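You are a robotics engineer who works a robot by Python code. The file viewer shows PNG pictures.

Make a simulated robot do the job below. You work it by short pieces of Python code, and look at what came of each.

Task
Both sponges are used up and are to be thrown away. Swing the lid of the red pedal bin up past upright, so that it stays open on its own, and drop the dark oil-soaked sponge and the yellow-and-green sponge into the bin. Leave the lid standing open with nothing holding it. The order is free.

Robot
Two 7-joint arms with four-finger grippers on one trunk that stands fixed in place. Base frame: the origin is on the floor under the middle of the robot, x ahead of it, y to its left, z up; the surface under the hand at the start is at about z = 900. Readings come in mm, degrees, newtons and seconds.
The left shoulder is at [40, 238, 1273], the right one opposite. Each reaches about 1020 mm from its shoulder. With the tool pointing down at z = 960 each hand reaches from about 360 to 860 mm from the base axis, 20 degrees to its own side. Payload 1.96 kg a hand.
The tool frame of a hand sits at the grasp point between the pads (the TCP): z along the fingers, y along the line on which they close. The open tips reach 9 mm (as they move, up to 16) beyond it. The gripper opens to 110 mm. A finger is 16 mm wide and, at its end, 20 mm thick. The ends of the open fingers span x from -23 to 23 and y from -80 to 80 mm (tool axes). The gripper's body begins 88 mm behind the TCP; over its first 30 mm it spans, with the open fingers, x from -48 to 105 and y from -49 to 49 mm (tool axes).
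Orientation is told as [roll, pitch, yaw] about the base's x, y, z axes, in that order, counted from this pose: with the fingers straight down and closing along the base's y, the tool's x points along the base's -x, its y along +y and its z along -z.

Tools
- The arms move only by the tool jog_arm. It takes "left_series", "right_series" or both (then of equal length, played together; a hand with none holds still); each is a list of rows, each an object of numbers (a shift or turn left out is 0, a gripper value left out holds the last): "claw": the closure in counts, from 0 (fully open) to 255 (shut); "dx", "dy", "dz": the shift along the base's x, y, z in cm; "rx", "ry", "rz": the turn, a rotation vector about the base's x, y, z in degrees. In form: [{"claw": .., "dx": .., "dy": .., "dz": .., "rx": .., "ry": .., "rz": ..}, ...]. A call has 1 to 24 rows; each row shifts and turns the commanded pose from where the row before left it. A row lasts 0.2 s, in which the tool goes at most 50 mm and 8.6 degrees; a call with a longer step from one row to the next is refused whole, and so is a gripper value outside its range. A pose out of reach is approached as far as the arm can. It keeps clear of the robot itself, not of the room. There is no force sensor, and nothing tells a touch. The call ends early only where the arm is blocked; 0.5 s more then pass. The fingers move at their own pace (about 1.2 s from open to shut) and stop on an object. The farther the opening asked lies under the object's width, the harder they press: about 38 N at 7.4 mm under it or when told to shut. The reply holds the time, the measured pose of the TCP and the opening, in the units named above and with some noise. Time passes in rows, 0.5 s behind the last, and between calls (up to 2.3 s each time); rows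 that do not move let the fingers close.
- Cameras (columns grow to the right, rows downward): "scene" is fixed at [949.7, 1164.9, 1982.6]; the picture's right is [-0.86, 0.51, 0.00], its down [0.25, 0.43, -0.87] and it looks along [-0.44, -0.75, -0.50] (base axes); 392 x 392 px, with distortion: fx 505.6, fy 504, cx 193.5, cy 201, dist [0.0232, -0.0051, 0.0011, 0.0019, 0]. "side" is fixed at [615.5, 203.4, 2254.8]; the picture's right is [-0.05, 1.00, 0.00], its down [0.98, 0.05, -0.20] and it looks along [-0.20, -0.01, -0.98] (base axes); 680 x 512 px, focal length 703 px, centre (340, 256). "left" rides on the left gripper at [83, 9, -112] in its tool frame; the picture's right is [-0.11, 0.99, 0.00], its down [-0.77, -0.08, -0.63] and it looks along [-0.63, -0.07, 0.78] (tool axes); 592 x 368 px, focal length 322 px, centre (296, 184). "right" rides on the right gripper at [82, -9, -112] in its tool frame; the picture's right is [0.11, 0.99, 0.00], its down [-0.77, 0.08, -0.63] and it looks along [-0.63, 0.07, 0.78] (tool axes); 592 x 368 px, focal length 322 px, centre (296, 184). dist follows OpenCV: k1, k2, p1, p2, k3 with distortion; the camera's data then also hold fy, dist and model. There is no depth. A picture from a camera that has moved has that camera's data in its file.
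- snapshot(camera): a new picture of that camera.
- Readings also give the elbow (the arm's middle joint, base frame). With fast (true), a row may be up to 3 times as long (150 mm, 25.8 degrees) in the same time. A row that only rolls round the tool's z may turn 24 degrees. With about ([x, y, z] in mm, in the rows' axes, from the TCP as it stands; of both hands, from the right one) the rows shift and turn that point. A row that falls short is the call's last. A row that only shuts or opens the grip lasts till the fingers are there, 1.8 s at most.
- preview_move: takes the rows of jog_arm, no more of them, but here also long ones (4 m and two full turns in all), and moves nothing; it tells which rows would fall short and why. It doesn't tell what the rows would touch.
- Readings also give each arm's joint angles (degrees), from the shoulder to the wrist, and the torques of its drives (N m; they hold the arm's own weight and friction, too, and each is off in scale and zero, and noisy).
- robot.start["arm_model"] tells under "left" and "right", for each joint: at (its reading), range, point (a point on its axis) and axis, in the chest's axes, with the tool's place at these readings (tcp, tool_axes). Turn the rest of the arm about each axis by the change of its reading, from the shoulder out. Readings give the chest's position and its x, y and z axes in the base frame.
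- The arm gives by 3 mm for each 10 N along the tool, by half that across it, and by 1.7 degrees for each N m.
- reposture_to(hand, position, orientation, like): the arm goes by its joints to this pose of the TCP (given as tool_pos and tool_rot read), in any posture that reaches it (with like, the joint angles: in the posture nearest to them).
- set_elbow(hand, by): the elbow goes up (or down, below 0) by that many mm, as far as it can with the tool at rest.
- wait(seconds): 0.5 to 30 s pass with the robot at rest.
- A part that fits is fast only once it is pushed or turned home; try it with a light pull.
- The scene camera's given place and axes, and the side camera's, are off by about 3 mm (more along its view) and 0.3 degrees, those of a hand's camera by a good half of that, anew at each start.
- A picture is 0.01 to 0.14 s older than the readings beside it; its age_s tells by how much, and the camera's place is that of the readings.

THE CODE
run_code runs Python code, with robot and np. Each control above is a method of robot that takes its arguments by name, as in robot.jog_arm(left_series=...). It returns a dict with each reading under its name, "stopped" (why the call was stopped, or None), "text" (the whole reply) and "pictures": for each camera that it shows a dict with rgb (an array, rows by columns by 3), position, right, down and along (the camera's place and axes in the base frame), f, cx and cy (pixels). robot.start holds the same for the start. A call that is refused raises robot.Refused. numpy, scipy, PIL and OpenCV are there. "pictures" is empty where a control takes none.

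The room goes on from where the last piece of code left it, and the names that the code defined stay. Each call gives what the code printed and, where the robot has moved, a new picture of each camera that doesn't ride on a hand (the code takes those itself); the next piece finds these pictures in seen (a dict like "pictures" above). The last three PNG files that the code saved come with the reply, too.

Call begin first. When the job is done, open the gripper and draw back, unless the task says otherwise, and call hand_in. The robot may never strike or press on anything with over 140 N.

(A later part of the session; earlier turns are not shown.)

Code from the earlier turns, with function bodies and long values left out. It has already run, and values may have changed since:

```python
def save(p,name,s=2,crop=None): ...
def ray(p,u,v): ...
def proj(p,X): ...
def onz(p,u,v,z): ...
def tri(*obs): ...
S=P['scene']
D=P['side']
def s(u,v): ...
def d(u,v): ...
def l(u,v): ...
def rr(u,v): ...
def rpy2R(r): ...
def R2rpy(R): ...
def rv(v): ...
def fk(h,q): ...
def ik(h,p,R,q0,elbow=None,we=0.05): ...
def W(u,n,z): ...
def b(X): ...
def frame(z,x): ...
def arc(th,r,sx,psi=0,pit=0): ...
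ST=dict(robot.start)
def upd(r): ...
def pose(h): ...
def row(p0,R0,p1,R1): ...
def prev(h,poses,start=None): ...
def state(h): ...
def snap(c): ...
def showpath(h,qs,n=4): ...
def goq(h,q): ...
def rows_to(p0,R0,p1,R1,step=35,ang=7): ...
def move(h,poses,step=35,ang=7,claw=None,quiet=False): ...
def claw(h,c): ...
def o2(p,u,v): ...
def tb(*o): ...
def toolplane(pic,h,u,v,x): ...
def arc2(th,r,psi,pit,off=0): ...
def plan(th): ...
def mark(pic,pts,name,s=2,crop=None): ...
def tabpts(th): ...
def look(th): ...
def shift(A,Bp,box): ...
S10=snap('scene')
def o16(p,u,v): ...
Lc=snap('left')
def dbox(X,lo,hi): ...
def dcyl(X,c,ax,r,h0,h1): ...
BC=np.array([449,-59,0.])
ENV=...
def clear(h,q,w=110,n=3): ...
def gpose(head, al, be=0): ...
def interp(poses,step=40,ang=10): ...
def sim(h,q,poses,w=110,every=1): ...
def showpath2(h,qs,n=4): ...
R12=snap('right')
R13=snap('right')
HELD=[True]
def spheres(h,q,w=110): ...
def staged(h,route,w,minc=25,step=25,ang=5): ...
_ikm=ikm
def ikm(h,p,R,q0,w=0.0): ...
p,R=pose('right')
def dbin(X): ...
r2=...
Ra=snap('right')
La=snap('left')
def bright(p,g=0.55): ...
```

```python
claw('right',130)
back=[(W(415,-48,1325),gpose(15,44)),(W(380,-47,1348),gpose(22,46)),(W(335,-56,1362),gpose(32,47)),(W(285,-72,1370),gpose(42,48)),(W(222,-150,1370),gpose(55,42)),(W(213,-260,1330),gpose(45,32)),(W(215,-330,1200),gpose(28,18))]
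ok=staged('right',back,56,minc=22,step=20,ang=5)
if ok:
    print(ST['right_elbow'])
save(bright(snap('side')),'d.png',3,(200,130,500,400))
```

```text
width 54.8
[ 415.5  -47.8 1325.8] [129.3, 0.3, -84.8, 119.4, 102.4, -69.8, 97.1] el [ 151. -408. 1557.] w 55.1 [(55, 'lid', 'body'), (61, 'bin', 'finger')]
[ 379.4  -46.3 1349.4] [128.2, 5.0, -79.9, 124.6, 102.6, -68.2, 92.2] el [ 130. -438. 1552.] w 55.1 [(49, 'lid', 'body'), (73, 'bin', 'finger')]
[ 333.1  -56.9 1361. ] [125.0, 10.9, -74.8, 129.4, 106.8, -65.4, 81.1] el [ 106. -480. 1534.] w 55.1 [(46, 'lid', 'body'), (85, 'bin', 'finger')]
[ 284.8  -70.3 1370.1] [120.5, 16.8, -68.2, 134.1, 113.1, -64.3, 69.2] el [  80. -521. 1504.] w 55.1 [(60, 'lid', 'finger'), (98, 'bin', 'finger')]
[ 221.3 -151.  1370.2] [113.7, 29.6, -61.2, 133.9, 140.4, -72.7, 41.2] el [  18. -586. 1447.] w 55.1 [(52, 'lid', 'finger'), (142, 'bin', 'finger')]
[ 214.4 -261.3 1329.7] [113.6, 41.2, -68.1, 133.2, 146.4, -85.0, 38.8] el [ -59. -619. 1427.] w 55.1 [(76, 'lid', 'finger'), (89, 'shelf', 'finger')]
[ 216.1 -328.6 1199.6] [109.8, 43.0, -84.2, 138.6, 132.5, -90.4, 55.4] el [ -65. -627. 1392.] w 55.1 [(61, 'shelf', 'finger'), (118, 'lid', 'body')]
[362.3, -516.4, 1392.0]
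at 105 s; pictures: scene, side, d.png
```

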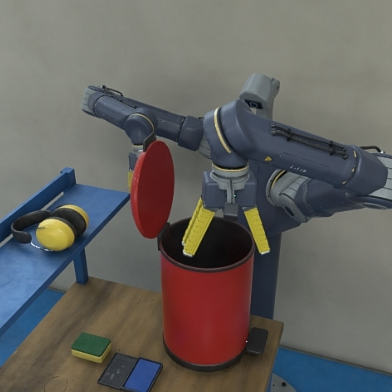

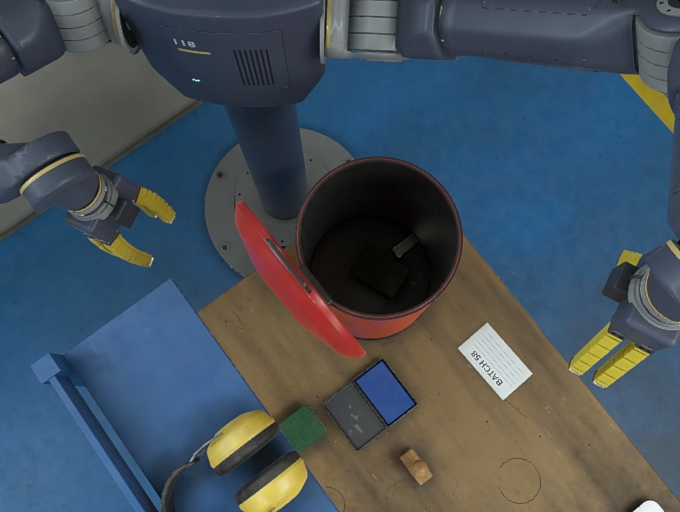

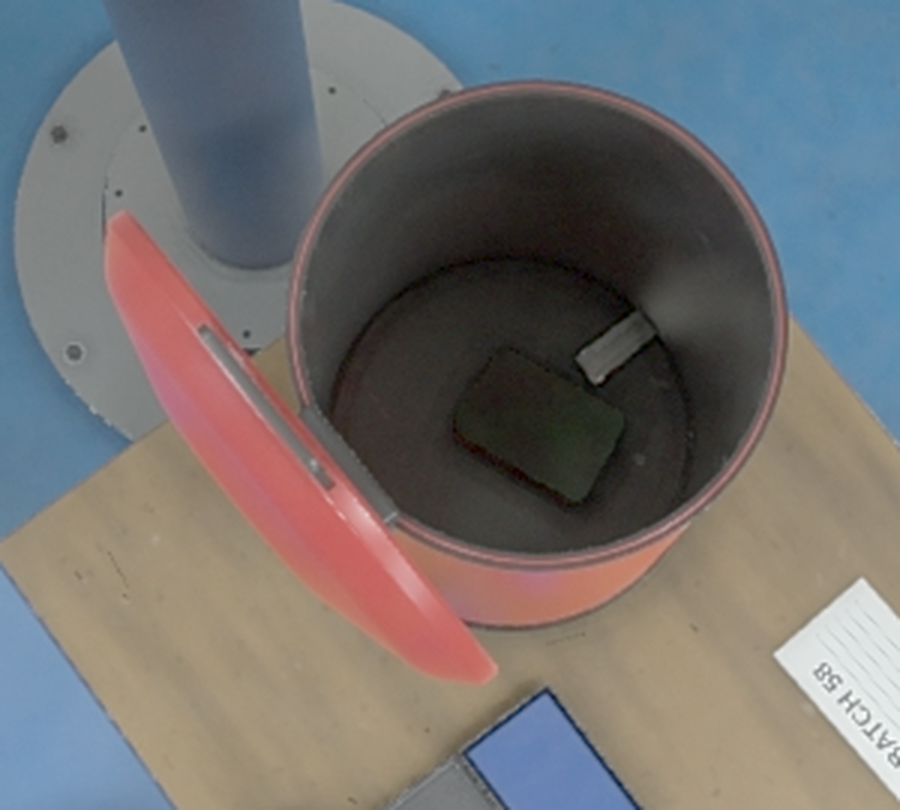

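```python
ok=staged('right',[(W(235,-345,1030),gpose(19,15))],56,minc=22)
r=upd(robot.set_elbow(hand='right',by=float(1080-ST['right_elbow'][2]))); state('right')
p,R=pose('right')
def gg(al,be): return gpose(88.5,al,be)
g1=[(W(270,-350,975),gpose(30,0,26)),(W(370,-350,960),gpose(60,0,28)),(W(450,-350,958),gg(-10,24)),(W(520,-350,952),gg(-15,14)),(W(597,-347,948),gg(-15,9)),(W(598,-347,926),gg(-10,3))]
qe=sim('right',ST['right_joint angles'],[(p,R)]+g1,110); print(prev('right',g1))
print('green from R13/R12',tb(o2(R13,330,442),o2(R12,355,433)),tb(o2(R13,566,484),o2(Lc,744,194)),tb(o2(R13,328,442),o2(Lc,848,181)),tb(o2(R13,520,530),o2(Lc,740,118)))
print([b(onz(R13,u/2,v/2,900)) for u,v in [(345,385),(567,424)]])
```

```text
[ 234.9 -345.7 1029.8] [90.6, 40.4, -95.3, 140.0, 103.0, -89.6, 67.7] el [ -27. -640. 1272.] w 55.1 [(68, 'shelf', 'wrist'), (112, 'post', 'body')]
right t 108.6 pos [ 404.1 -106.9 1030.2] bench [ 234.9 -345.7 1030.2] rpy [0.0, -15.1, 59.9] w 55.1 q [57.2, 33.2, -54.6, 140.0, 126.3, -138.1, 85.2] elbow(b) [ -17.5 -590.8 1081.5] stopped None
[ 235. -346. 1030.] [  57.   33.  -54.  140.  126. -138.   85.] 0 el [ -19. -591. 1080.] [(69, 'shelf', 'wrist'), (94, 'post', 'finger')]
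[ 252. -348. 1003.] [  48.   31.  -51.  141.  116. -142.   76.] 0 el [ -27. -561. 1026.] [(75, 'shelf', 'wrist'), (86, 'post', 'finger')]
[ 270. -350.  975.] [  37.   27.  -45.  140.  103. -144.   61.] 0 el [ -43. -512.  963.] [(79, 'post', 'finger'), (91, 'shelf', 'wrist')]
[ 295. -350.  971.] [  36.   23.  -43.  137.  101. -145.   51.] 0 el [ -25. -494.  951.] [(72, 'shelf', 'wrist'), (81, 'post', 'finger')]
[ 320. -350.  968.] [  35.   19.  -42.  133.   98. -146.   40.] 0 el [  -8. -474.  940.] [(55, 'shelf', 'wrist'), (86, 'post', 'finger')]
[ 345. -350.  964.] [  34.   16.  -40.  129.   95. -146.   28.] 0 el [  10. -454.  931.] [(40, 'shelf', 'wrist'), (75, 'post', 'cam')]
[ 370. -350.  960.] [  34.   12.  -39.  125.   91. -144.   15.] 0 el [  26. -435.  925.] [(30, 'shelf', 'wrist'), (54, 'post', 'cam')]
[ 390. -350.  960.] [  36.   10.  -41.  122.   90. -146.   10.] 0 el [  48. -433.  934.] [(17, 'shelf', 'wrist'), (50, 'post', 'cam')]
[ 410. -350.  959.] [  38.    8.  -43.  118.   88. -147.    4.] 0 el [  68. -429.  942.] [(12, 'shelf', 'wrist'), (52, 'post', 'cam')]
[ 430. -350.  958.] [  40.    6.  -45.  114.   85. -148.   -3.] 0 el [  87. -425.  951.] [(14, 'shelf', 'wrist'), (60, 'post', 'cam')]
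[ 450. -350.  958.] [  42.    5.  -47.  111.   82. -147.  -11.] 0 el [ 104. -421.  960.] [(17, 'shelf', 'wrist'), (69, 'lid', 'wrist')]
[ 485. -350.  955.] [  46.    0.  -49.  101.   83. -149.  -10.] 0 el [ 142. -409.  983.] [(19, 'shelf', 'wrist'), (51, 'lid', 'wrist')]
[ 520. -350.  952.] [  50.   -4.  -50.   89.   82. -150.  -12.] 0 el [ 178. -392. 1009.] [(23, 'shelf', 'wrist'), (41, 'bin', 'wrist')]
[ 558. -348.  950.] [  54.   -8.  -51.   78.   77. -142.  -19.] 0 el [ 208. -378. 1038.] [(23, 'shelf', 'wrist'), (45, 'muffs', 'wrist')]
[ 597. -347.  948.] [  59.  -13.  -53.   64.   72. -133.  -27.] 0 el [ 239. -360. 1074.] [(25, 'shelf', 'wrist'), (46, 'muffs', 'wrist')]
[ 598. -347.  926.] [  61.  -15.  -51.   54.   75. -131.  -33.] 0 el [ 251. -349. 1087.] [(31, 'shelf', 'wrist'), (55, 'muffs', 'wrist')]
every row is in reach
green from R13/R12 (array([ 594.8, -398.2,  915.6]), [2.9, 2.9]) (array([ 562.4, -303.9,  924.9]), [0.6, 0.6]) (array([ 561.8, -398.8,  925.8]), [2.1, 2.1]) (array([ 635. , -298.8,  928.2]), [0.3, 0.3])
[array([ 566.8, -395.7,  900. ]), array([ 559.7, -306.7,  900. ])]
at 109 s; pictures: scene, side
```

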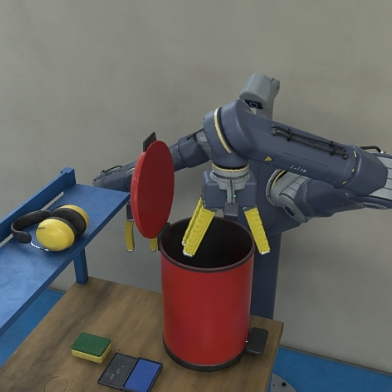

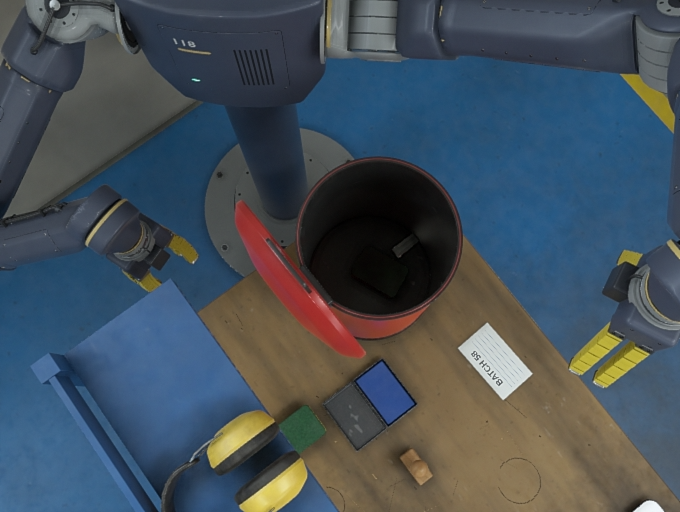

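```python
g1=[(W(270,-350,975),gpose(30,0,26)),(W(365,-345,951),gpose(45,0,28)),(W(430,-340,946),gpose(75,-8,24)),(W(485,-346,948),gg(-15,15))]
ok=staged('right',g1,56,minc=18,step=20,ang=5)
if ok: claw('right',0)
R14=snap('right');save(R14,'r.png',2)
```

```text
[ 268.7 -349.8  974.5] [39.3, 28.5, -47.6, 140.4, 100.8, -139.7, 59.8] el [ -46. -529.  977.] w 55.1 [(91, 'shelf', 'wrist'), (105, 'post', 'finger')]
[ 366.3 -345.7  949.9] [34.6, 14.7, -42.5, 125.6, 86.7, -138.2, 29.1] el [  19. -450.  930.] w 55.1 [(41, 'shelf', 'wrist'), (80, 'post', 'cam')]
[ 429.6 -338.6  947.9] [46.1, 9.9, -54.6, 112.8, 87.0, -140.9, 7.9] el [  91. -460.  982.] w 55.1 [(24, 'shelf', 'wrist'), (72, 'post', 'cam')]
[ 484.5 -346.8  948.6] [55.8, 4.3, -62.7, 97.5, 90.0, -142.7, -2.9] el [ 155. -459. 1035.] w 55.1 [(29, 'shelf', 'wrist'), (38, 'bin', 'wrist')]
width 110.0
at 116 s; pictures: scene, side, r.png
```

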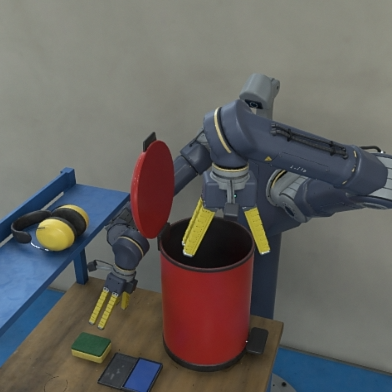

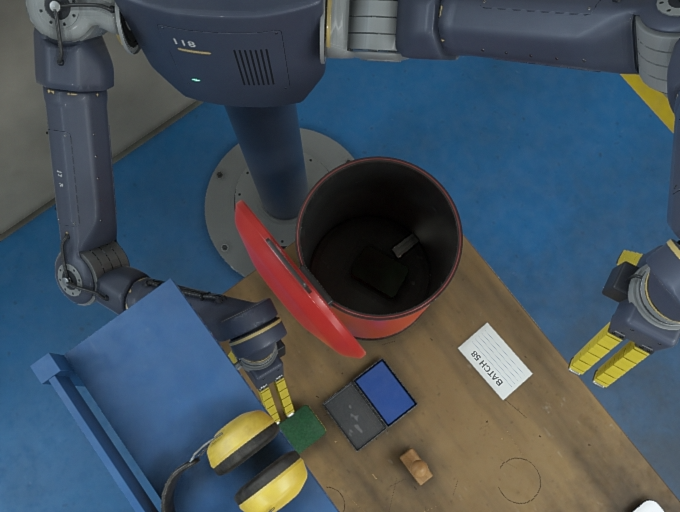

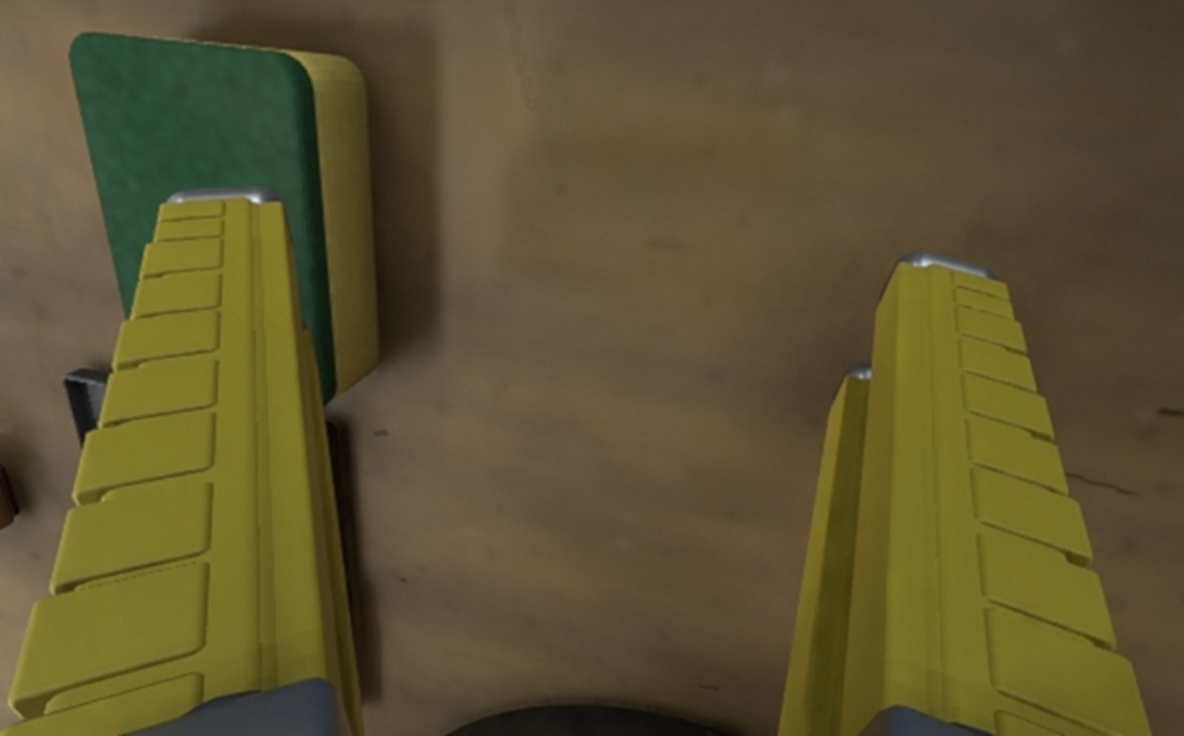

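```python
print([b(onz(R14,u/2,v/2,927)) for u,v in [(66,30),(303,52),(326,406)]],[b(onz(R14,u/2,v/2,900)) for u,v in [(362,58),(379,365)]])
r=upd(robot.set_elbow(hand='right',by=-30)); state('right'); print(clear('right',ST['right_joint angles']))
ok=staged('right',[(W(540,-347,948),gg(-15,12)),(W(596,-348,948),gg(-15,10))],110,minc=18,step=15,ang=4)
R15=snap('right');save(R15,'r.png',2)
print([b(onz(R15,u/2,v/2,927)) for u,v in [(296,184)]])
```

```text
[array([ 633.4, -398.5,  927. ]), array([ 564.7, -398.1,  927. ]), array([ 568.3, -302.5,  927. ])] [array([ 565.8, -397.9,  900. ]), array([ 566.5, -305.1,  900. ])]
right t 116.2 pos [593.8  55.6 948.8] bench [ 484.7 -347.5  948.8] rpy [-15.7, 13.7, 125.5] w 110.0 q [51.2, 1.9, -56.5, 97.9, 88.9, -149.5, -3.3] elbow(b) [ 151.9 -429.9 1009.1] stopped None
[(28, 'shelf', 'wrist'), (39, 'bin', 'wrist'), (45, 'lid', 'wrist')]
[ 540.9 -344.4  945. ] [58.5, -2.8, -61.3, 82.5, 84.0, -137.1, -12.9] el [ 198. -420. 1055.] w 110.0 [(30, 'shelf', 'wrist'), (40, 'bin', 'wrist')]
[ 596.2 -347.8  952.1] [63.1, -9.6, -60.1, 65.6, 77.9, -128.0, -25.2] el [ 235. -386. 1095.] w 110.0 [(21, 'shelf', 'wrist'), (43, 'muffs', 'wrist')]
[array([ 676.5, -370. ,  927. ])]
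at 119 s; pictures: scene, side, r.png
```

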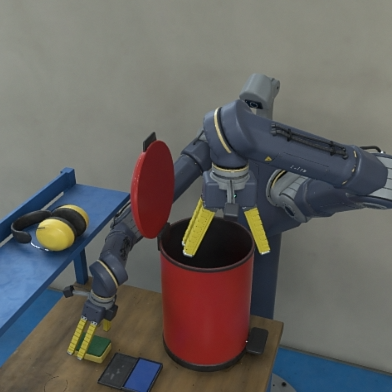

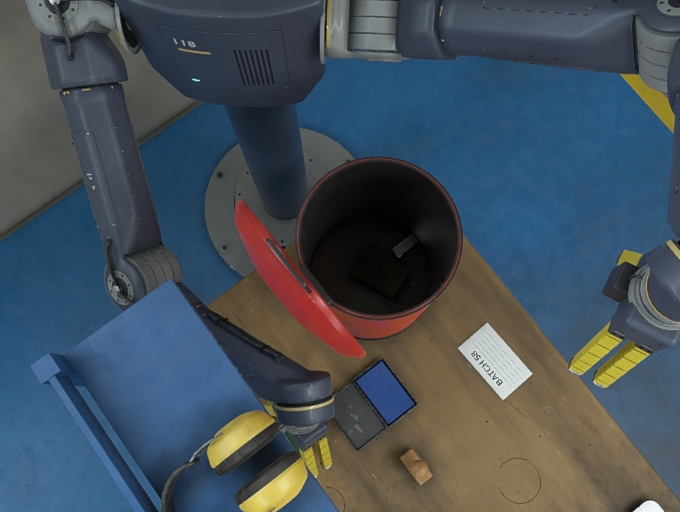

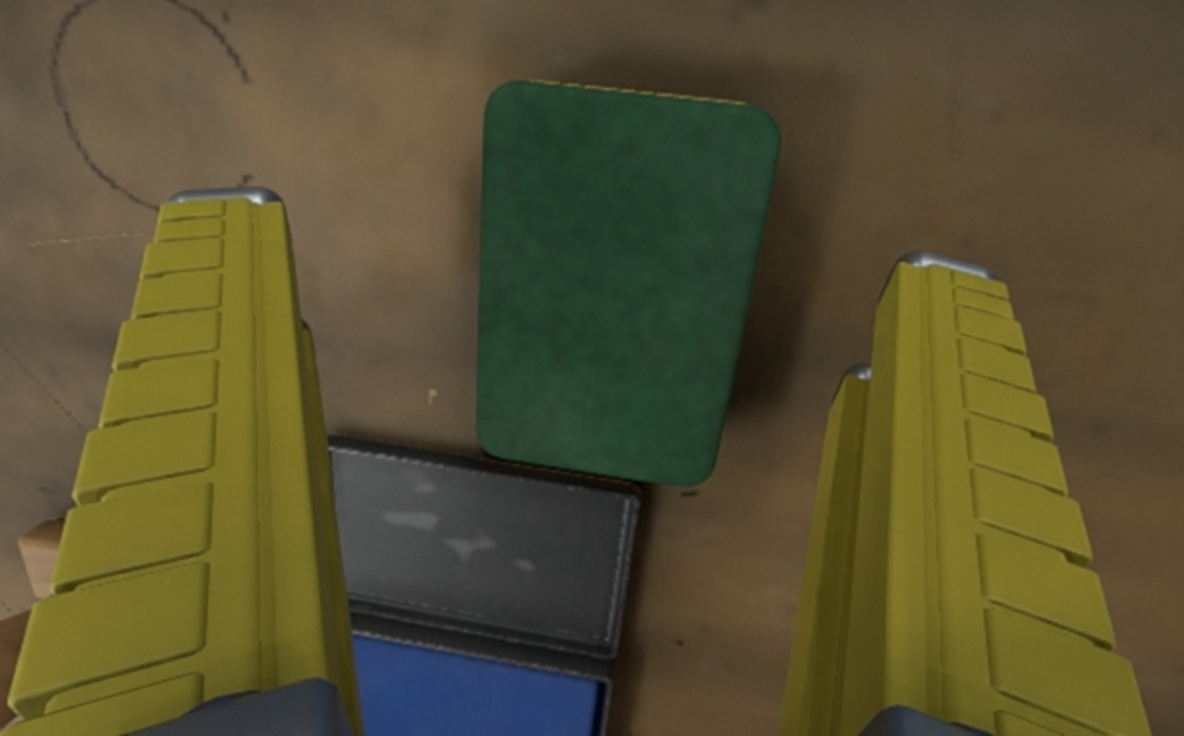

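```python
G=np.array([b(onz(R15,u/2,v/2,927)) for u,v in [(485,77),(783,106),(712,489),(476,455)]]);print(G,G.mean(0))
c=G.mean(0)
ok=staged('right',[(W(c[0]-1,c[1]+2,938),gg(-13,5)),(W(c[0]-0.5,c[1]+2,927),gg(-11,2))],110,minc=15,step=6,ang=3)
if ok:
    claw('right',85); Ra=snap('right')
    claw('right',120); Rb=snap('right')
    save({'rgb':np.vstack([Ra['rgb'],Rb['rgb']])},'r.png',1.6); state('right')
```

```text
[[ 628.3 -398.3  927. ]
 [ 562.5 -397.9  927. ]
 [ 562.2 -299.7  927. ]
 [ 629.5 -299.1  927. ]] [ 595.6 -348.7  927. ]
[ 595.4 -348.3  936.9] [63.7, -11.5, -59.4, 59.2, 80.6, -128.6, -27.7] el [ 247. -374. 1100.] w 110.0 [(27, 'shelf', 'wrist'), (50, 'muffs', 'wrist')]
[ 594.1 -346.6  927.4] [64.2, -13.0, -58.9, 54.5, 81.8, -128.4, -29.9] el [ 253. -367. 1102.] w 110.0 [(32, 'shelf', 'wrist'), (56, 'muffs', 'wrist')]
width 74.2
width 58.6
right t 122.3 pos [675.7 128.1 927.7] bench [ 594.1 -346.5  927.7] rpy [-2.1, 11.0, 128.9] w 58.6 q [64.2, -13.0, -58.8, 54.5, 81.9, -128.5, -29.8] elbow(b) [ 252.8 -366.7 1102. ] stopped None
at 122 s; pictures: scene, side, r.png
```

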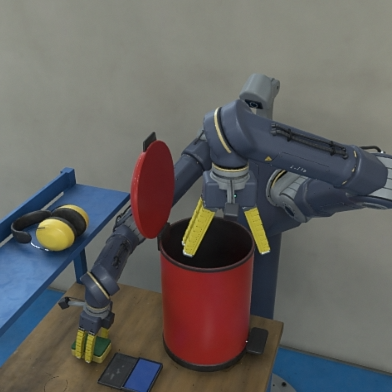

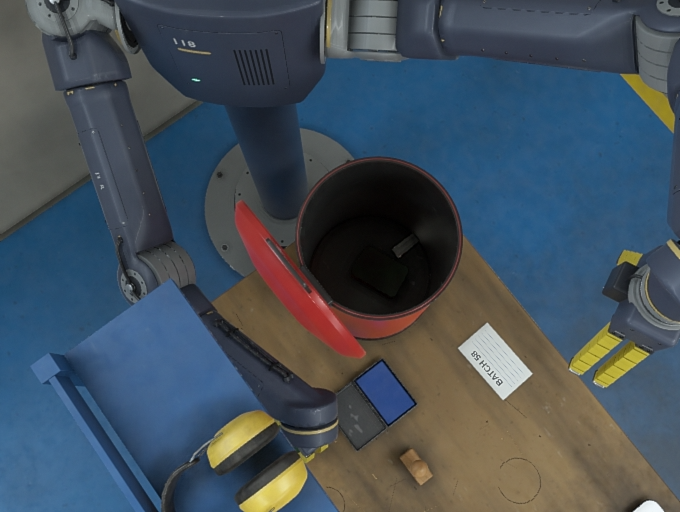

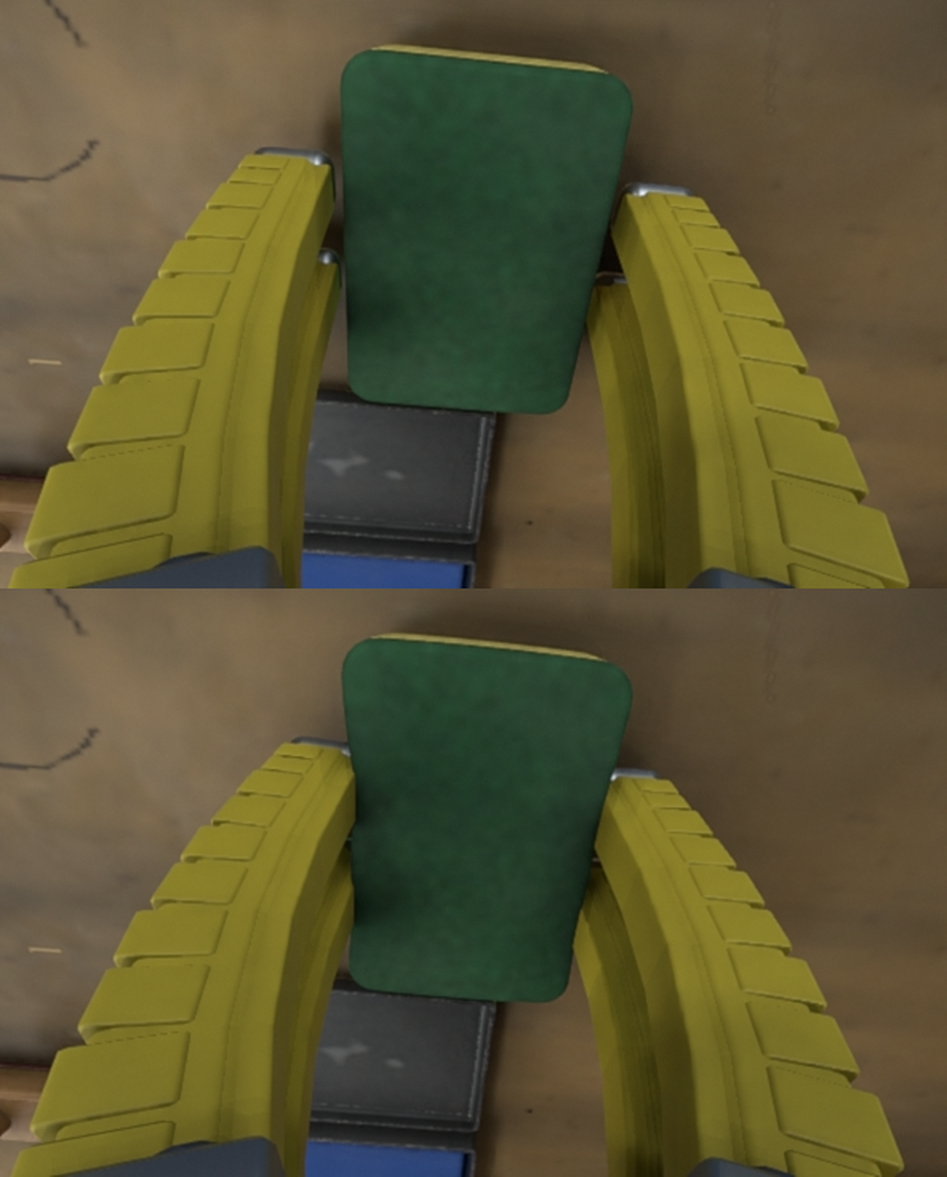

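```python
claw('right',130); HELD[0]=True
p,R=pose('right')
SP=np.array([R.T@(W(c[0]+du,c[1]+dn,z)-p) for du in(-33,33) for dn in(-49,49) for z in(900,928)])
ok=staged('right',[(W(592,-346,938),gg(-13,4)),(W(580,-346,948),gg(-15,10))],56,minc=15,step=6,ang=3)
Ra=snap('right'); save(Ra,'r.png',1.6)
out=[(W(540,-346,949),gg(-15,13)),(W(485,-346,950),gg(-15,17)),(W(430,-340,952),gpose(80,-10,25)),(W(365,-342,957),gpose(68,-5,28)),(W(265,-350,985),gpose(45,0,24)),(W(228,-345,1030),gpose(22,15))]
print([round((pp+SP@RR.T)[:,2].min()) for pp,RR in interp([pose('right')]+out)])
qe=sim('right',ST['right_joint angles'],[pose('right')]+out,56); print(prev('right',out))
```

```text
width 54.9
[ 590.2 -346.3  938. ] [63.8, -11.8, -59.5, 59.2, 82.3, -131.1, -26.1] el [ 246. -373. 1102.] w 55.2 [(27, 'shelf', 'wrist'), (50, 'muffs', 'wrist')]
[ 580.4 -346.2  948.3] [61.5, -7.7, -60.4, 70.6, 79.8, -131.0, -21.5] el [ 226. -396. 1078.] w 55.2 [(26, 'shelf', 'wrist'), (47, 'muffs', 'wrist')]
[914, 914, 914, 913, 913, 915, 911, 909, 907, 914, 922, 930, 947, 965, 983]
[ 580. -346.  948.] [  62.   -8.  -60.   70.   80. -131.  -21.] 0 el [ 226. -395. 1081.] [(25, 'shelf', 'wrist'), (47, 'muffs', 'wrist')]
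[ 560. -346.  949.] [  60.   -5.  -61.   77.   82. -134.  -17.] 0 el [ 210. -410. 1067.] [(26, 'shelf', 'wrist'), (47, 'bin', 'wrist')]
[ 540. -346.  949.] [  59.   -2.  -61.   84.   84. -136.  -13.] 0 el [ 194. -424. 1057.] [(27, 'shelf', 'wrist'), (41, 'bin', 'wrist')]
[ 512. -346.  950.] [  57.    2.  -62.   92.   86. -139.   -8.] 0 el [ 172. -442. 1045.] [(28, 'shelf', 'wrist'), (37, 'bin', 'wrist')]
[ 485. -346.  950.] [  56.    5.  -63.   99.   87. -140.   -4.] 0 el [ 151. -459. 1036.] [(29, 'shelf', 'wrist'), (38, 'bin', 'wrist')]
[ 458. -343.  951.] [  53.    9.  -62.  107.   87. -139.    1.] 0 el [ 122. -472. 1019.] [(26, 'shelf', 'wrist'), (53, 'bin', 'wrist')]
[ 430. -340.  952.] [  50.   12.  -60.  114.   85. -137.    5.] 0 el [  92. -481. 1002.] [(25, 'shelf', 'wrist'), (72, 'lid', 'wrist')]
[ 397. -341.  954.] [  48.   16.  -58.  120.   87. -136.   12.] 0 el [  63. -495.  994.] [(20, 'shelf', 'wrist'), (66, 'post', 'cam')]
[ 365. -342.  957.] [  45.   20.  -56.  126.   88. -134.   17.] 0 el [  30. -506.  985.] [(30, 'shelf', 'wrist'), (65, 'post', 'cam')]
[ 332. -345.  966.] [  46.   24.  -57.  131.   93. -134.   28.] 0 el [  10. -528. 1000.] [(40, 'shelf', 'wrist'), (81, 'post', 'cam')]
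[ 298. -347.  976.] [  48.   28.  -57.  136.   97. -133.   38.] 0 el [ -14. -549. 1014.] [(59, 'shelf', 'wrist'), (98, 'post', 'finger')]
[ 265. -350.  985.] [  48.   33.  -56.  141.  100. -131.   47.] 0 el [ -40. -566. 1028.] [(84, 'shelf', 'wrist'), (105, 'post', 'finger')]
[ 253. -348. 1000.] [  54.   34.  -59.  141.  108. -130.   58.] 0 el [ -33. -586. 1063.] [(77, 'shelf', 'wrist'), (110, 'post', 'finger')]
[ 240. -347. 1015.] [  59.   36.  -61.  141.  114. -128.   68.] 0 el [ -30. -600. 1093.] [(74, 'shelf', 'wrist'), (113, 'post', 'body')]
[ 228. -345. 1030.] [  63.   37.  -62.  141.  119. -125.   75.] 0 el [ -32. -612. 1120.] [(74, 'shelf', 'wrist'), (114, 'post', 'body')]
every row is in reach
at 125 s; pictures: scene, side, r.png
```

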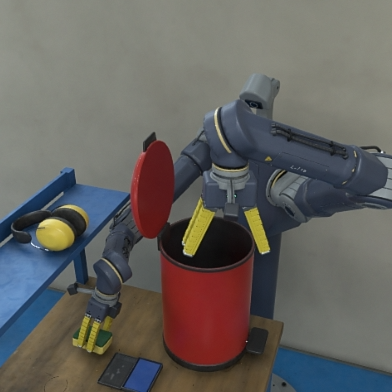

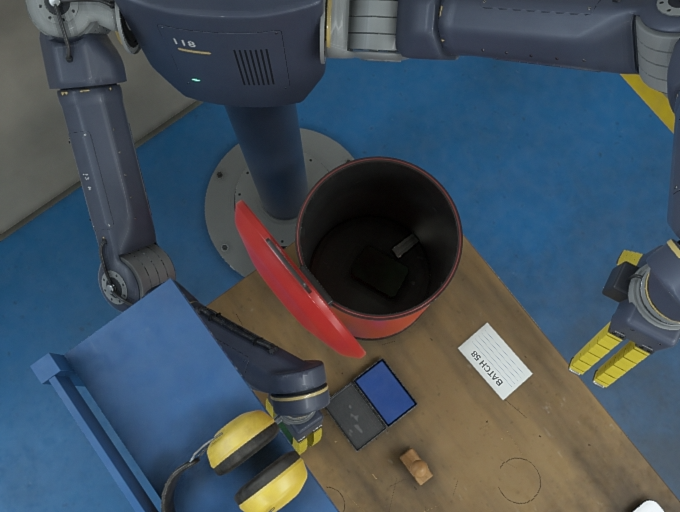

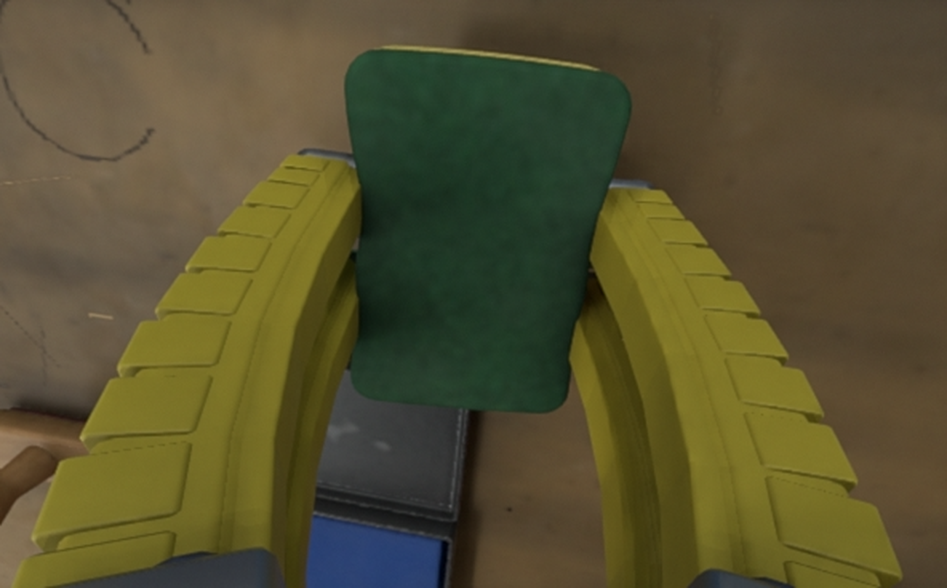

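```python
out=[(W(540,-346,949),gg(-15,13)),(W(485,-346,950),gg(-15,17)),(W(430,-340,951),gg(-11,25)),(W(365,-342,956),gpose(84,-6,28)),(W(265,-350,985),gpose(50,0,24)),(W(228,-345,1030),gpose(22,15)),(W(212,-330,1200),gpose(28,18))]
print([round((pp+SP@RR.T)[:,2].min()) for pp,RR in interp([pose('right')]+out)])
ok=staged('right',out,56,minc=16,step=20,ang=5)
if ok:
    r=upd(robot.set_elbow(hand='right',by=float(1395-ST['right_elbow'][2]))); state('right'); print(clear('right',ST['right_joint angles'],56))
save(snap('right'),'r.png',1.6)
```

```text
[914, 914, 914, 913, 913, 913, 914, 913, 912, 916, 920, 925, 931, 943, 956, 970, 983, 1016, 1050, 1084, 1117, 1151]
[ 540.4 -348.5  947.4] [58.3, -2.0, -61.1, 83.8, 83.1, -135.7, -13.8] el [ 194. -424. 1054.] w 55.2 [(27, 'shelf', 'wrist'), (42, 'bin', 'wrist')]
[ 484.8 -344.7  950.9] [55.4, 4.6, -62.8, 99.1, 87.7, -141.5, -2.9] el [ 151. -455. 1034.] w 55.2 [(30, 'shelf', 'wrist'), (35, 'bin', 'wrist')]
[ 429.3 -338.7  950.9] [48.7, 12.0, -59.8, 115.1, 82.5, -136.8, -3.2] el [  90. -476.  998.] w 55.2 [(30, 'shelf', 'wrist'), (71, 'bin', 'wrist')]
[ 363.9 -344.4  956.6] [44.5, 19.7, -56.6, 127.0, 85.4, -134.6, 1.1] el [  30. -504.  982.] w 55.2 [(36, 'shelf', 'wrist'), (59, 'post', 'cam')]
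[ 268.  -348.9  985.3] [48.1, 32.0, -56.0, 140.2, 101.2, -132.3, 42.4] el [ -35. -564. 1026.] w 55.2 [(81, 'shelf', 'wrist'), (103, 'post', 'finger')]
[ 225.7 -345.1 1029.7] [62.3, 37.1, -61.5, 141.0, 119.3, -125.6, 76.1] el [ -32. -608. 1115.] w 55.2 [(77, 'shelf', 'wrist'), (116, 'post', 'body')]
[ 214.6 -329.2 1201.7] [87.2, 36.8, -55.8, 139.1, 145.1, -121.2, 76.0] el [  -7. -636. 1278.] w 55.2 [(52, 'shelf', 'finger'), (120, 'lid', 'body')]
right t 136.8 pos [ 378.1 -107.9 1201.3] bench [ 214.6 -329.4 1201.3] rpy [-0.1, -17.8, 69.1] w 55.2 q [108.6, 43.2, -82.5, 139.0, 132.9, -92.1, 56.4] elbow(b) [ -62.1 -627.7 1386.7] stopped None
[(51, 'shelf', 'finger'), (121, 'lid', 'body'), (132, 'post', 'body')]
at 137 s; pictures: scene, side, r.png
```

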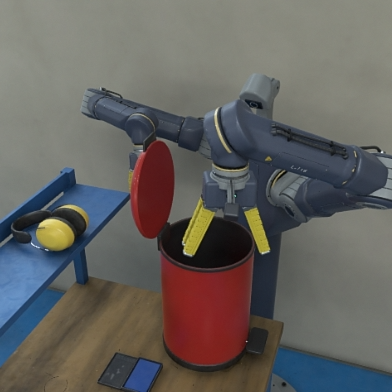

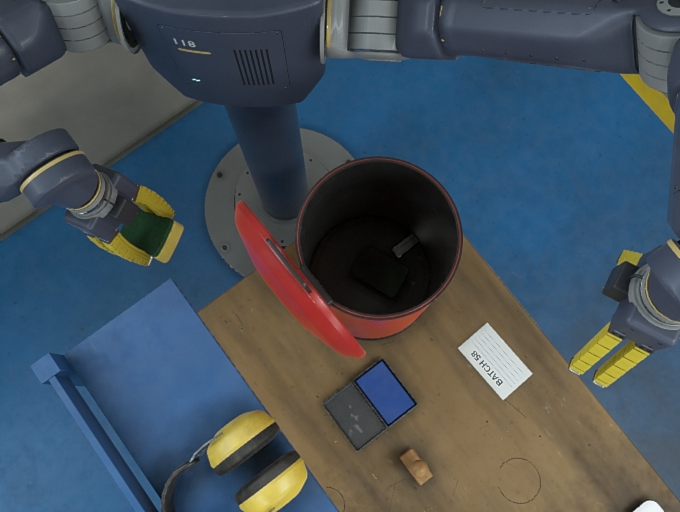

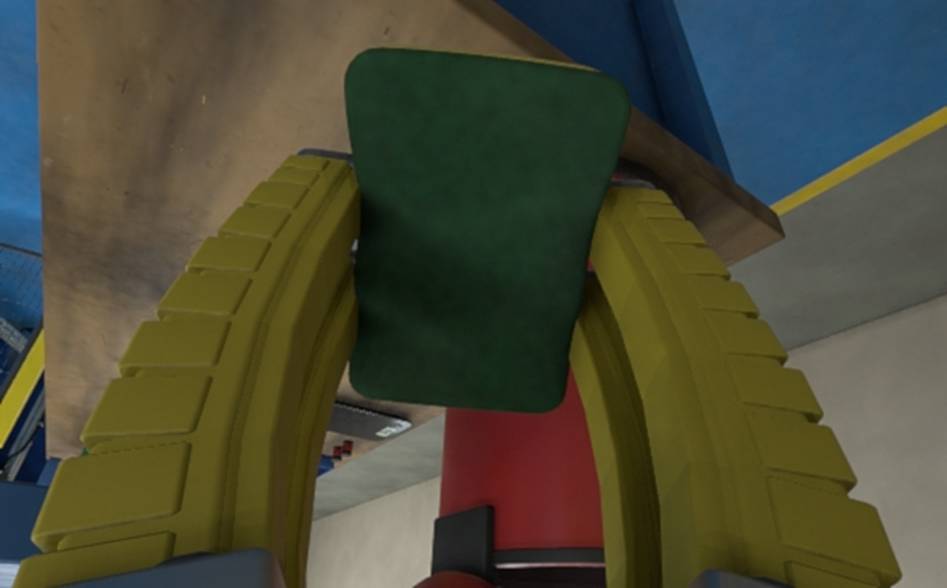

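```python
fwd=[(W(211,-260,1330),gpose(45,32)),(W(220,-150,1370),gpose(55,42)),(W(285,-70,1370),gpose(42,48)),(W(335,-54,1362),gpose(32,47)),(W(380,-46,1350),gpose(22,46)),(W(415,-48,1327),gpose(15,44)),(W(441,-52,1287),gpose(10,41))]
ok=staged('right',fwd,56,minc=22,step=20,ang=5); print(ok)
Ra=snap('right');La=snap('left')
save({'rgb':np.vstack([Ra['rgb'],La['rgb']])},'r.png',1.6)
```

```text
[ 210.1 -261.  1330.1] [113.0, 41.3, -67.0, 133.8, 146.7, -85.6, 40.3] el [ -61. -619. 1422.] w 55.2 [(57, 'lid', 'finger'), (93, 'shelf', 'finger')]
[ 219.3 -148.9 1368. ] [113.8, 29.3, -60.7, 134.6, 139.6, -73.0, 41.9] el [  17. -586. 1447.] w 55.2 [(55, 'lid', 'finger'), (131, 'bin', 'finger')]
[ 285.6  -69.8 1369.2] [120.7, 16.8, -68.5, 133.7, 113.8, -63.7, 68.5] el [  86. -520. 1506.] w 55.2 [(60, 'lid', 'body'), (74, 'bin', 'finger')]
[ 335.7  -54.1 1363.8] [125.0, 10.7, -74.5, 129.1, 107.0, -65.8, 81.4] el [ 110. -478. 1533.] w 55.2 [(47, 'lid', 'body'), (57, 'bin', 'finger')]
[ 378.8  -47.5 1350.6] [127.9, 5.0, -79.5, 124.3, 103.1, -68.9, 92.3] el [ 131. -437. 1552.] w 55.2 [(47, 'bin', 'finger'), (49, 'lid', 'body')]
[ 414.9  -49.4 1325.4] [128.4, 0.7, -84.4, 119.9, 101.6, -70.2, 97.4] el [ 153. -411. 1551.] w 55.2 [(43, 'bin', 'finger'), (51, 'lid', 'body')]
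[ 441.8  -50.9 1285.9] [127.4, -3.5, -89.2, 116.6, 100.3, -70.9, 101.4] el [ 174. -388. 1540.] w 55.2 [(37, 'bin', 'cam'), (38, 'lid', 'fore')]
True
at 146 s; pictures: scene, side, r.png
```

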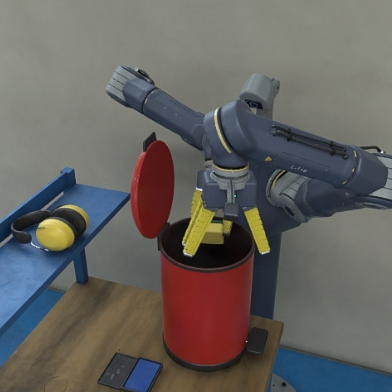

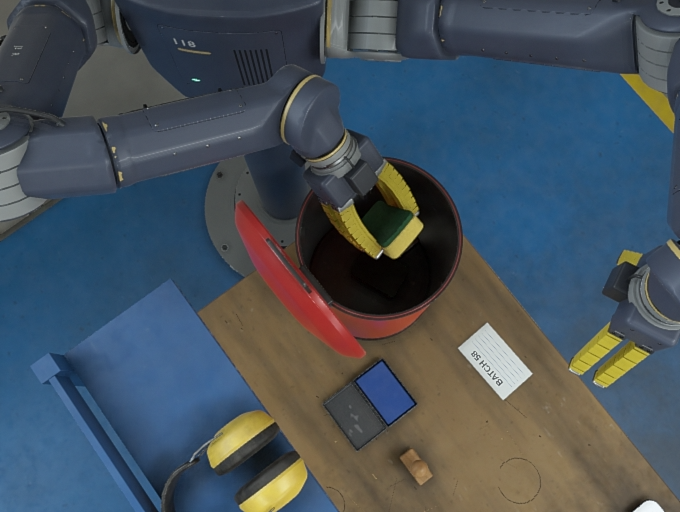

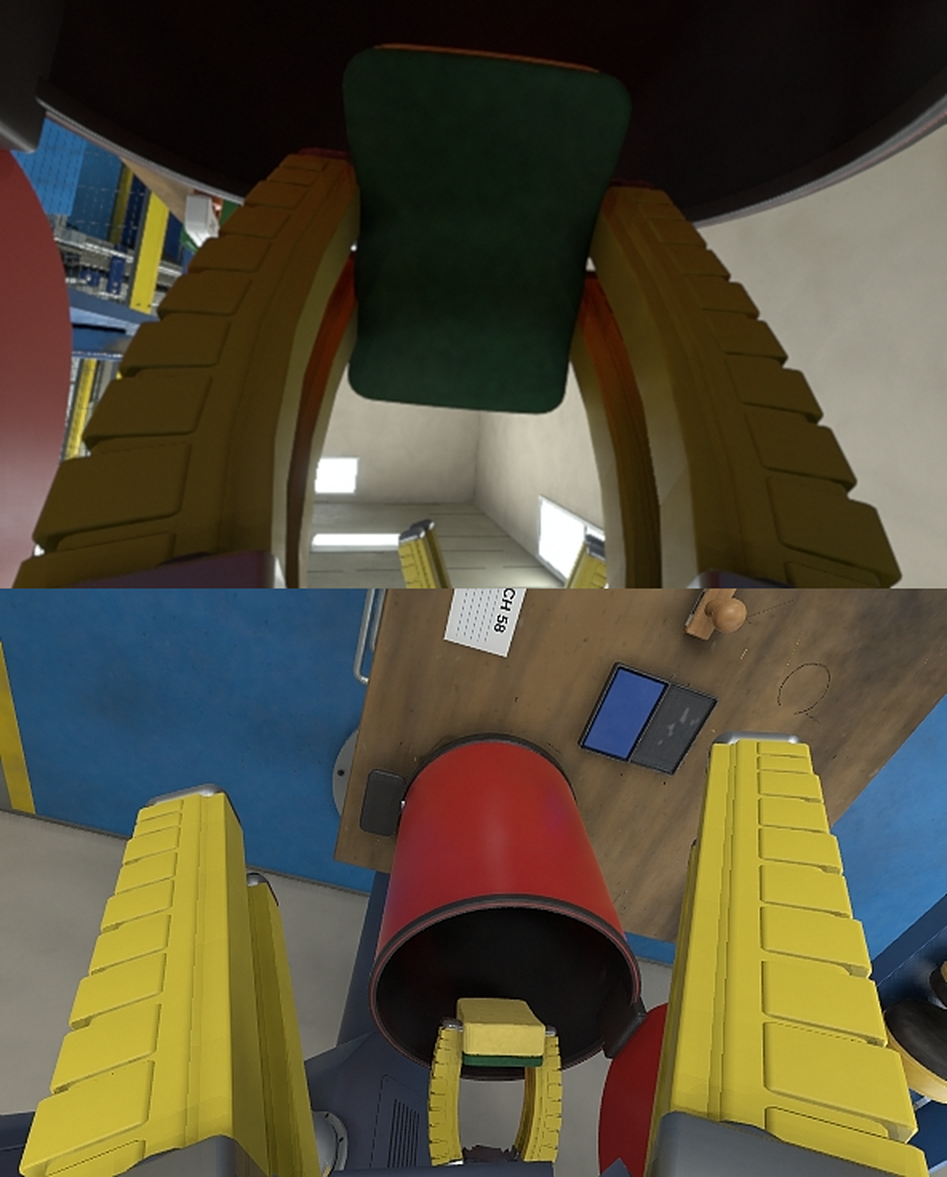

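```python
claw('right',50); upd(robot.wait(seconds=1)); HELD[0]=False
save(snap('right'),'r.png',1.4)
save(bright(snap('side')),'d.png',4,(270,130,500,360))
```

```text
width 88.9
at 149 s; pictures: scene, side, r.png, d.png
```

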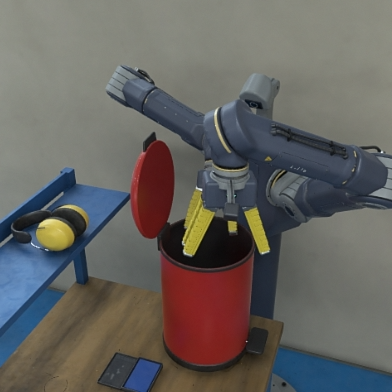

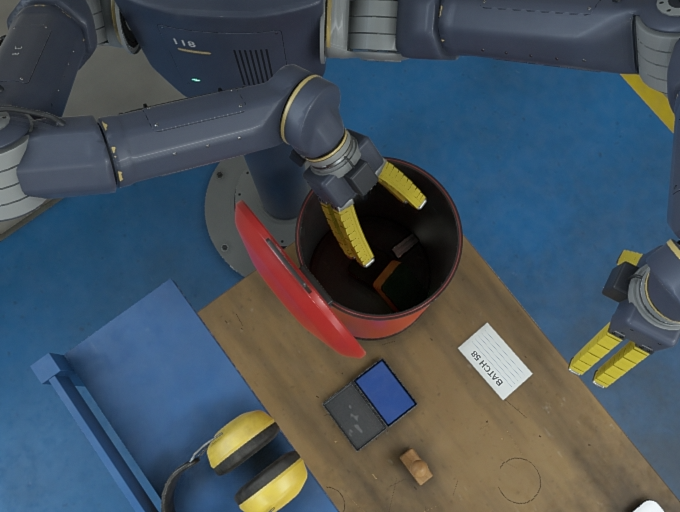

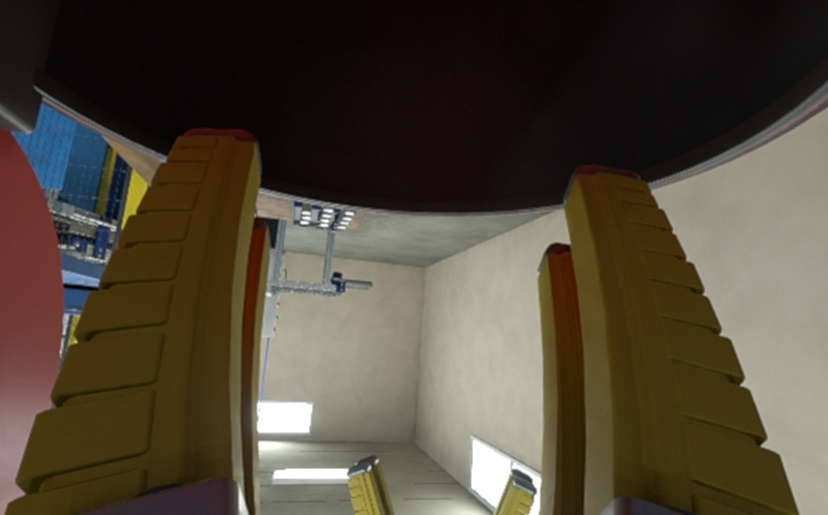

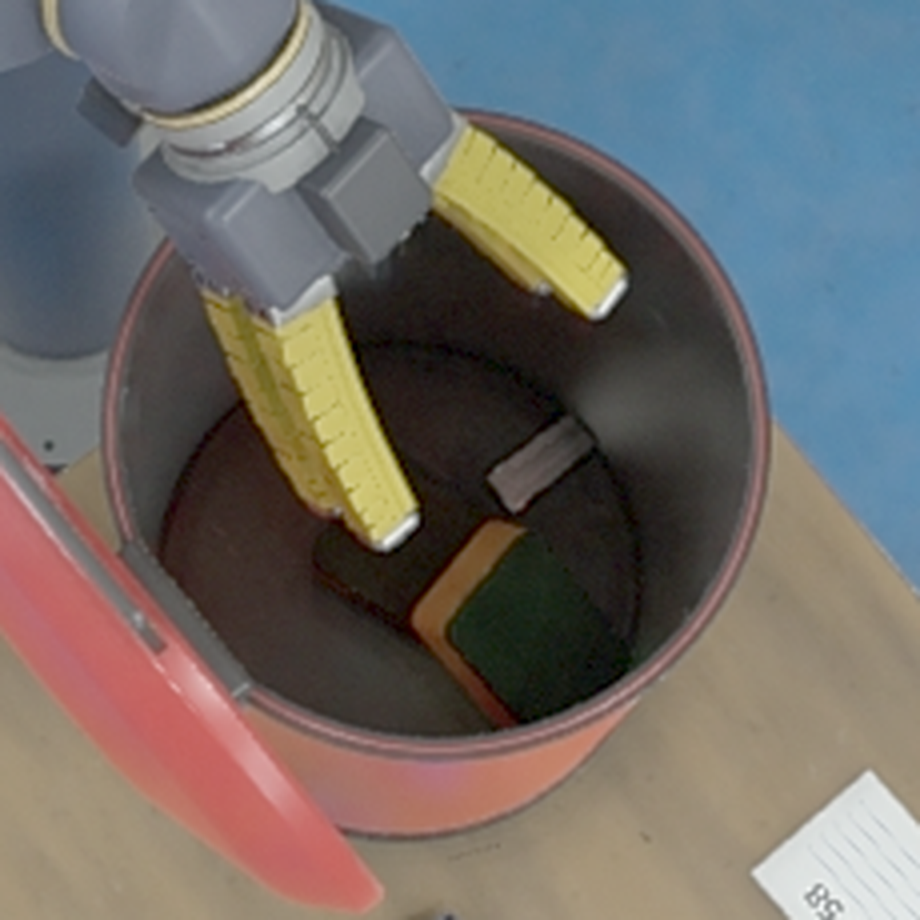

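```python
claw('right',130)
ok=staged('right',back[:5]+[(W(190,-270,1380),gpose(45,35)),(W(160,-400,1430),gpose(40,35))],56,minc=22,step=20,ang=5); print(ok)
claw('right',0)
pL,RL=pose('left'); psl=[(W(720,200,1480),RL)]
t=prev('left',psl);print(t)
if t.startswith('every'): move('left',psl)
upd(robot.wait(seconds=8))
print(clear('right',ST['right_joint angles']),clear('left',ST['left_joint angles']),ST['left_grip_width'],ST['right_grip_width'])
Sf=snap('scene');Df=snap('side')
print('lid vs after release',shift(S10,Sf,(135,130,172,235)),'bin vs start',shift(S,Sf,(158,290,260,375)),'ink',shift(D,Df,(330,362,415,440)),'muffs',shift(D,Df,(200,415,275,500)),'stamp',shift(D,Df,(398,445,436,488)),'card',shift(D,Df,(458,322,534,400)))
Ra=snap('right')
X,e=tri((Sf,149,137),(Df,284,258)); print('tab tip',b(X),e)
save(Sf,'s.png',3); save(bright(Df),'d.png',4,(220,130,500,370)); save(Ra,'r.png',1.6)
```

```text
width 54.7
[ 414.8  -47.2 1327. ] [128.7, 0.6, -84.2, 119.7, 102.3, -70.5, 97.4] el [ 151. -407. 1554.] w 54.6 [(53, 'lid', 'body'), (62, 'bin', 'finger')]
[ 379.1  -48.  1346.7] [128.0, 4.9, -80.0, 124.6, 102.2, -68.5, 92.7] el [ 133. -438. 1551.] w 54.6 [(48, 'lid', 'body'), (72, 'bin', 'finger')]
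[ 335.9  -54.3 1362.2] [125.0, 10.6, -74.5, 128.8, 107.4, -65.6, 80.5] el [ 110. -477. 1532.] w 54.6 [(47, 'lid', 'body'), (87, 'bin', 'finger')]
[ 284.5  -70.7 1369.4] [120.5, 17.0, -68.2, 134.1, 113.6, -64.1, 69.0] el [  83. -521. 1502.] w 54.6 [(60, 'lid', 'finger'), (98, 'bin', 'finger')]
[ 222.9 -149.4 1371.4] [113.8, 29.5, -61.1, 133.9, 140.1, -72.7, 40.7] el [  18. -586. 1447.] w 54.6 [(52, 'lid', 'finger'), (142, 'bin', 'finger')]
[ 190.3 -272.4 1378.3] [116.0, 45.0, -63.2, 130.4, 154.3, -87.9, 37.6] el [ -98. -619. 1431.] w 54.6 [(100, 'lid', 'finger'), (135, 'shelf', 'finger')]
time_s: 158.5
left_tool_pos: [503.1, 517.9, 1438.5]
left_tool_rot: [1.5, 2.0, -115.5]
left_grip_width: 110.1
left_joint angles: [152.6, 53.0, -128.5, 76.5, -119.5, 144.4, 23.6]
left_joint torques: [18.09, -19.65, 10.88, -3.53, 0.1, 0.02, -0.13]
left_elbow: [189.4, 573.1, 1518.7]
right_tool_pos: [363.9, -162.5, 1414.3]
right_tool_rot: [-0.1, -35.6, 82.3]
right_grip_width: 54.6
right_joint angles: [117.1, 54.0, -63.8, 121.3, 163.9, -100.0, 31.3]
right_joint torques: [18.16, -7.1, 6.87, -6.01, -0.11, 0.49, 0.03]
right_elbow: [287.9, -578.3, 1418.0]
right hand out of reach, approached as far as the arm can: row 6 (row 6: joint 5 at its end (1 is at the shoulder); short by 7.0 mm and 1.0 degrees)
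right joints allow a turn about the tool's z of: [150.0, -210.0]
chest position: [0.3, 0.3, 1273.0]
chest axes: [[1.0, 0.0001, 0.0], [-0.0001, 1.0, -0.0002], [0.0, 0.0002, 1.0]]
[ 168.1 -361.3 1414.3] [117.1, 54.0, -63.8, 121.3, 163.9, -100.0, 31.3] el [-162. -625. 1418.] w 54.6 [(152, 'post', 'finger'), (152, 'rail', 'finger')]
off
False
width 110.1
every row is in reach
left t 161.1 pos [ 413.2  624.2 1481.7] bench [ 721.3  200.2 1481.7] rpy [1.5, 1.7, -115.4] w 110.1 q [169.9, 56.1, -145.2, 69.7, -135.2, 161.2, -7.0] elbow(b) [ 474.9  374.  1528.4] stopped None
  err [0.9 1.  1.7] [-0.3  0.1  0.1]
[(126, 'post', 'finger'), (126, 'rail', 'finger'), (163, 'shelf', 'finger')] [(154, 'bin', 'upper'), (310, 'lid', 'upper'), (328, 'table', 'upper')] 110.1 109.5
lid vs after release (0.0, 0.25, 0.98) bin vs start (-0.25, -1.25, 0.99) ink (0.0, 0.0, 0.99) muffs (0.0, 0.0, 1.0) stamp (0.0, 0.0, 1.0) card (0.0, 0.0, 1.0)
tab tip [ 443.1 -204.1 1514.4] [3.0, 3.0]
at 169 s; pictures: scene, side, s.png, d.png, r.png
```

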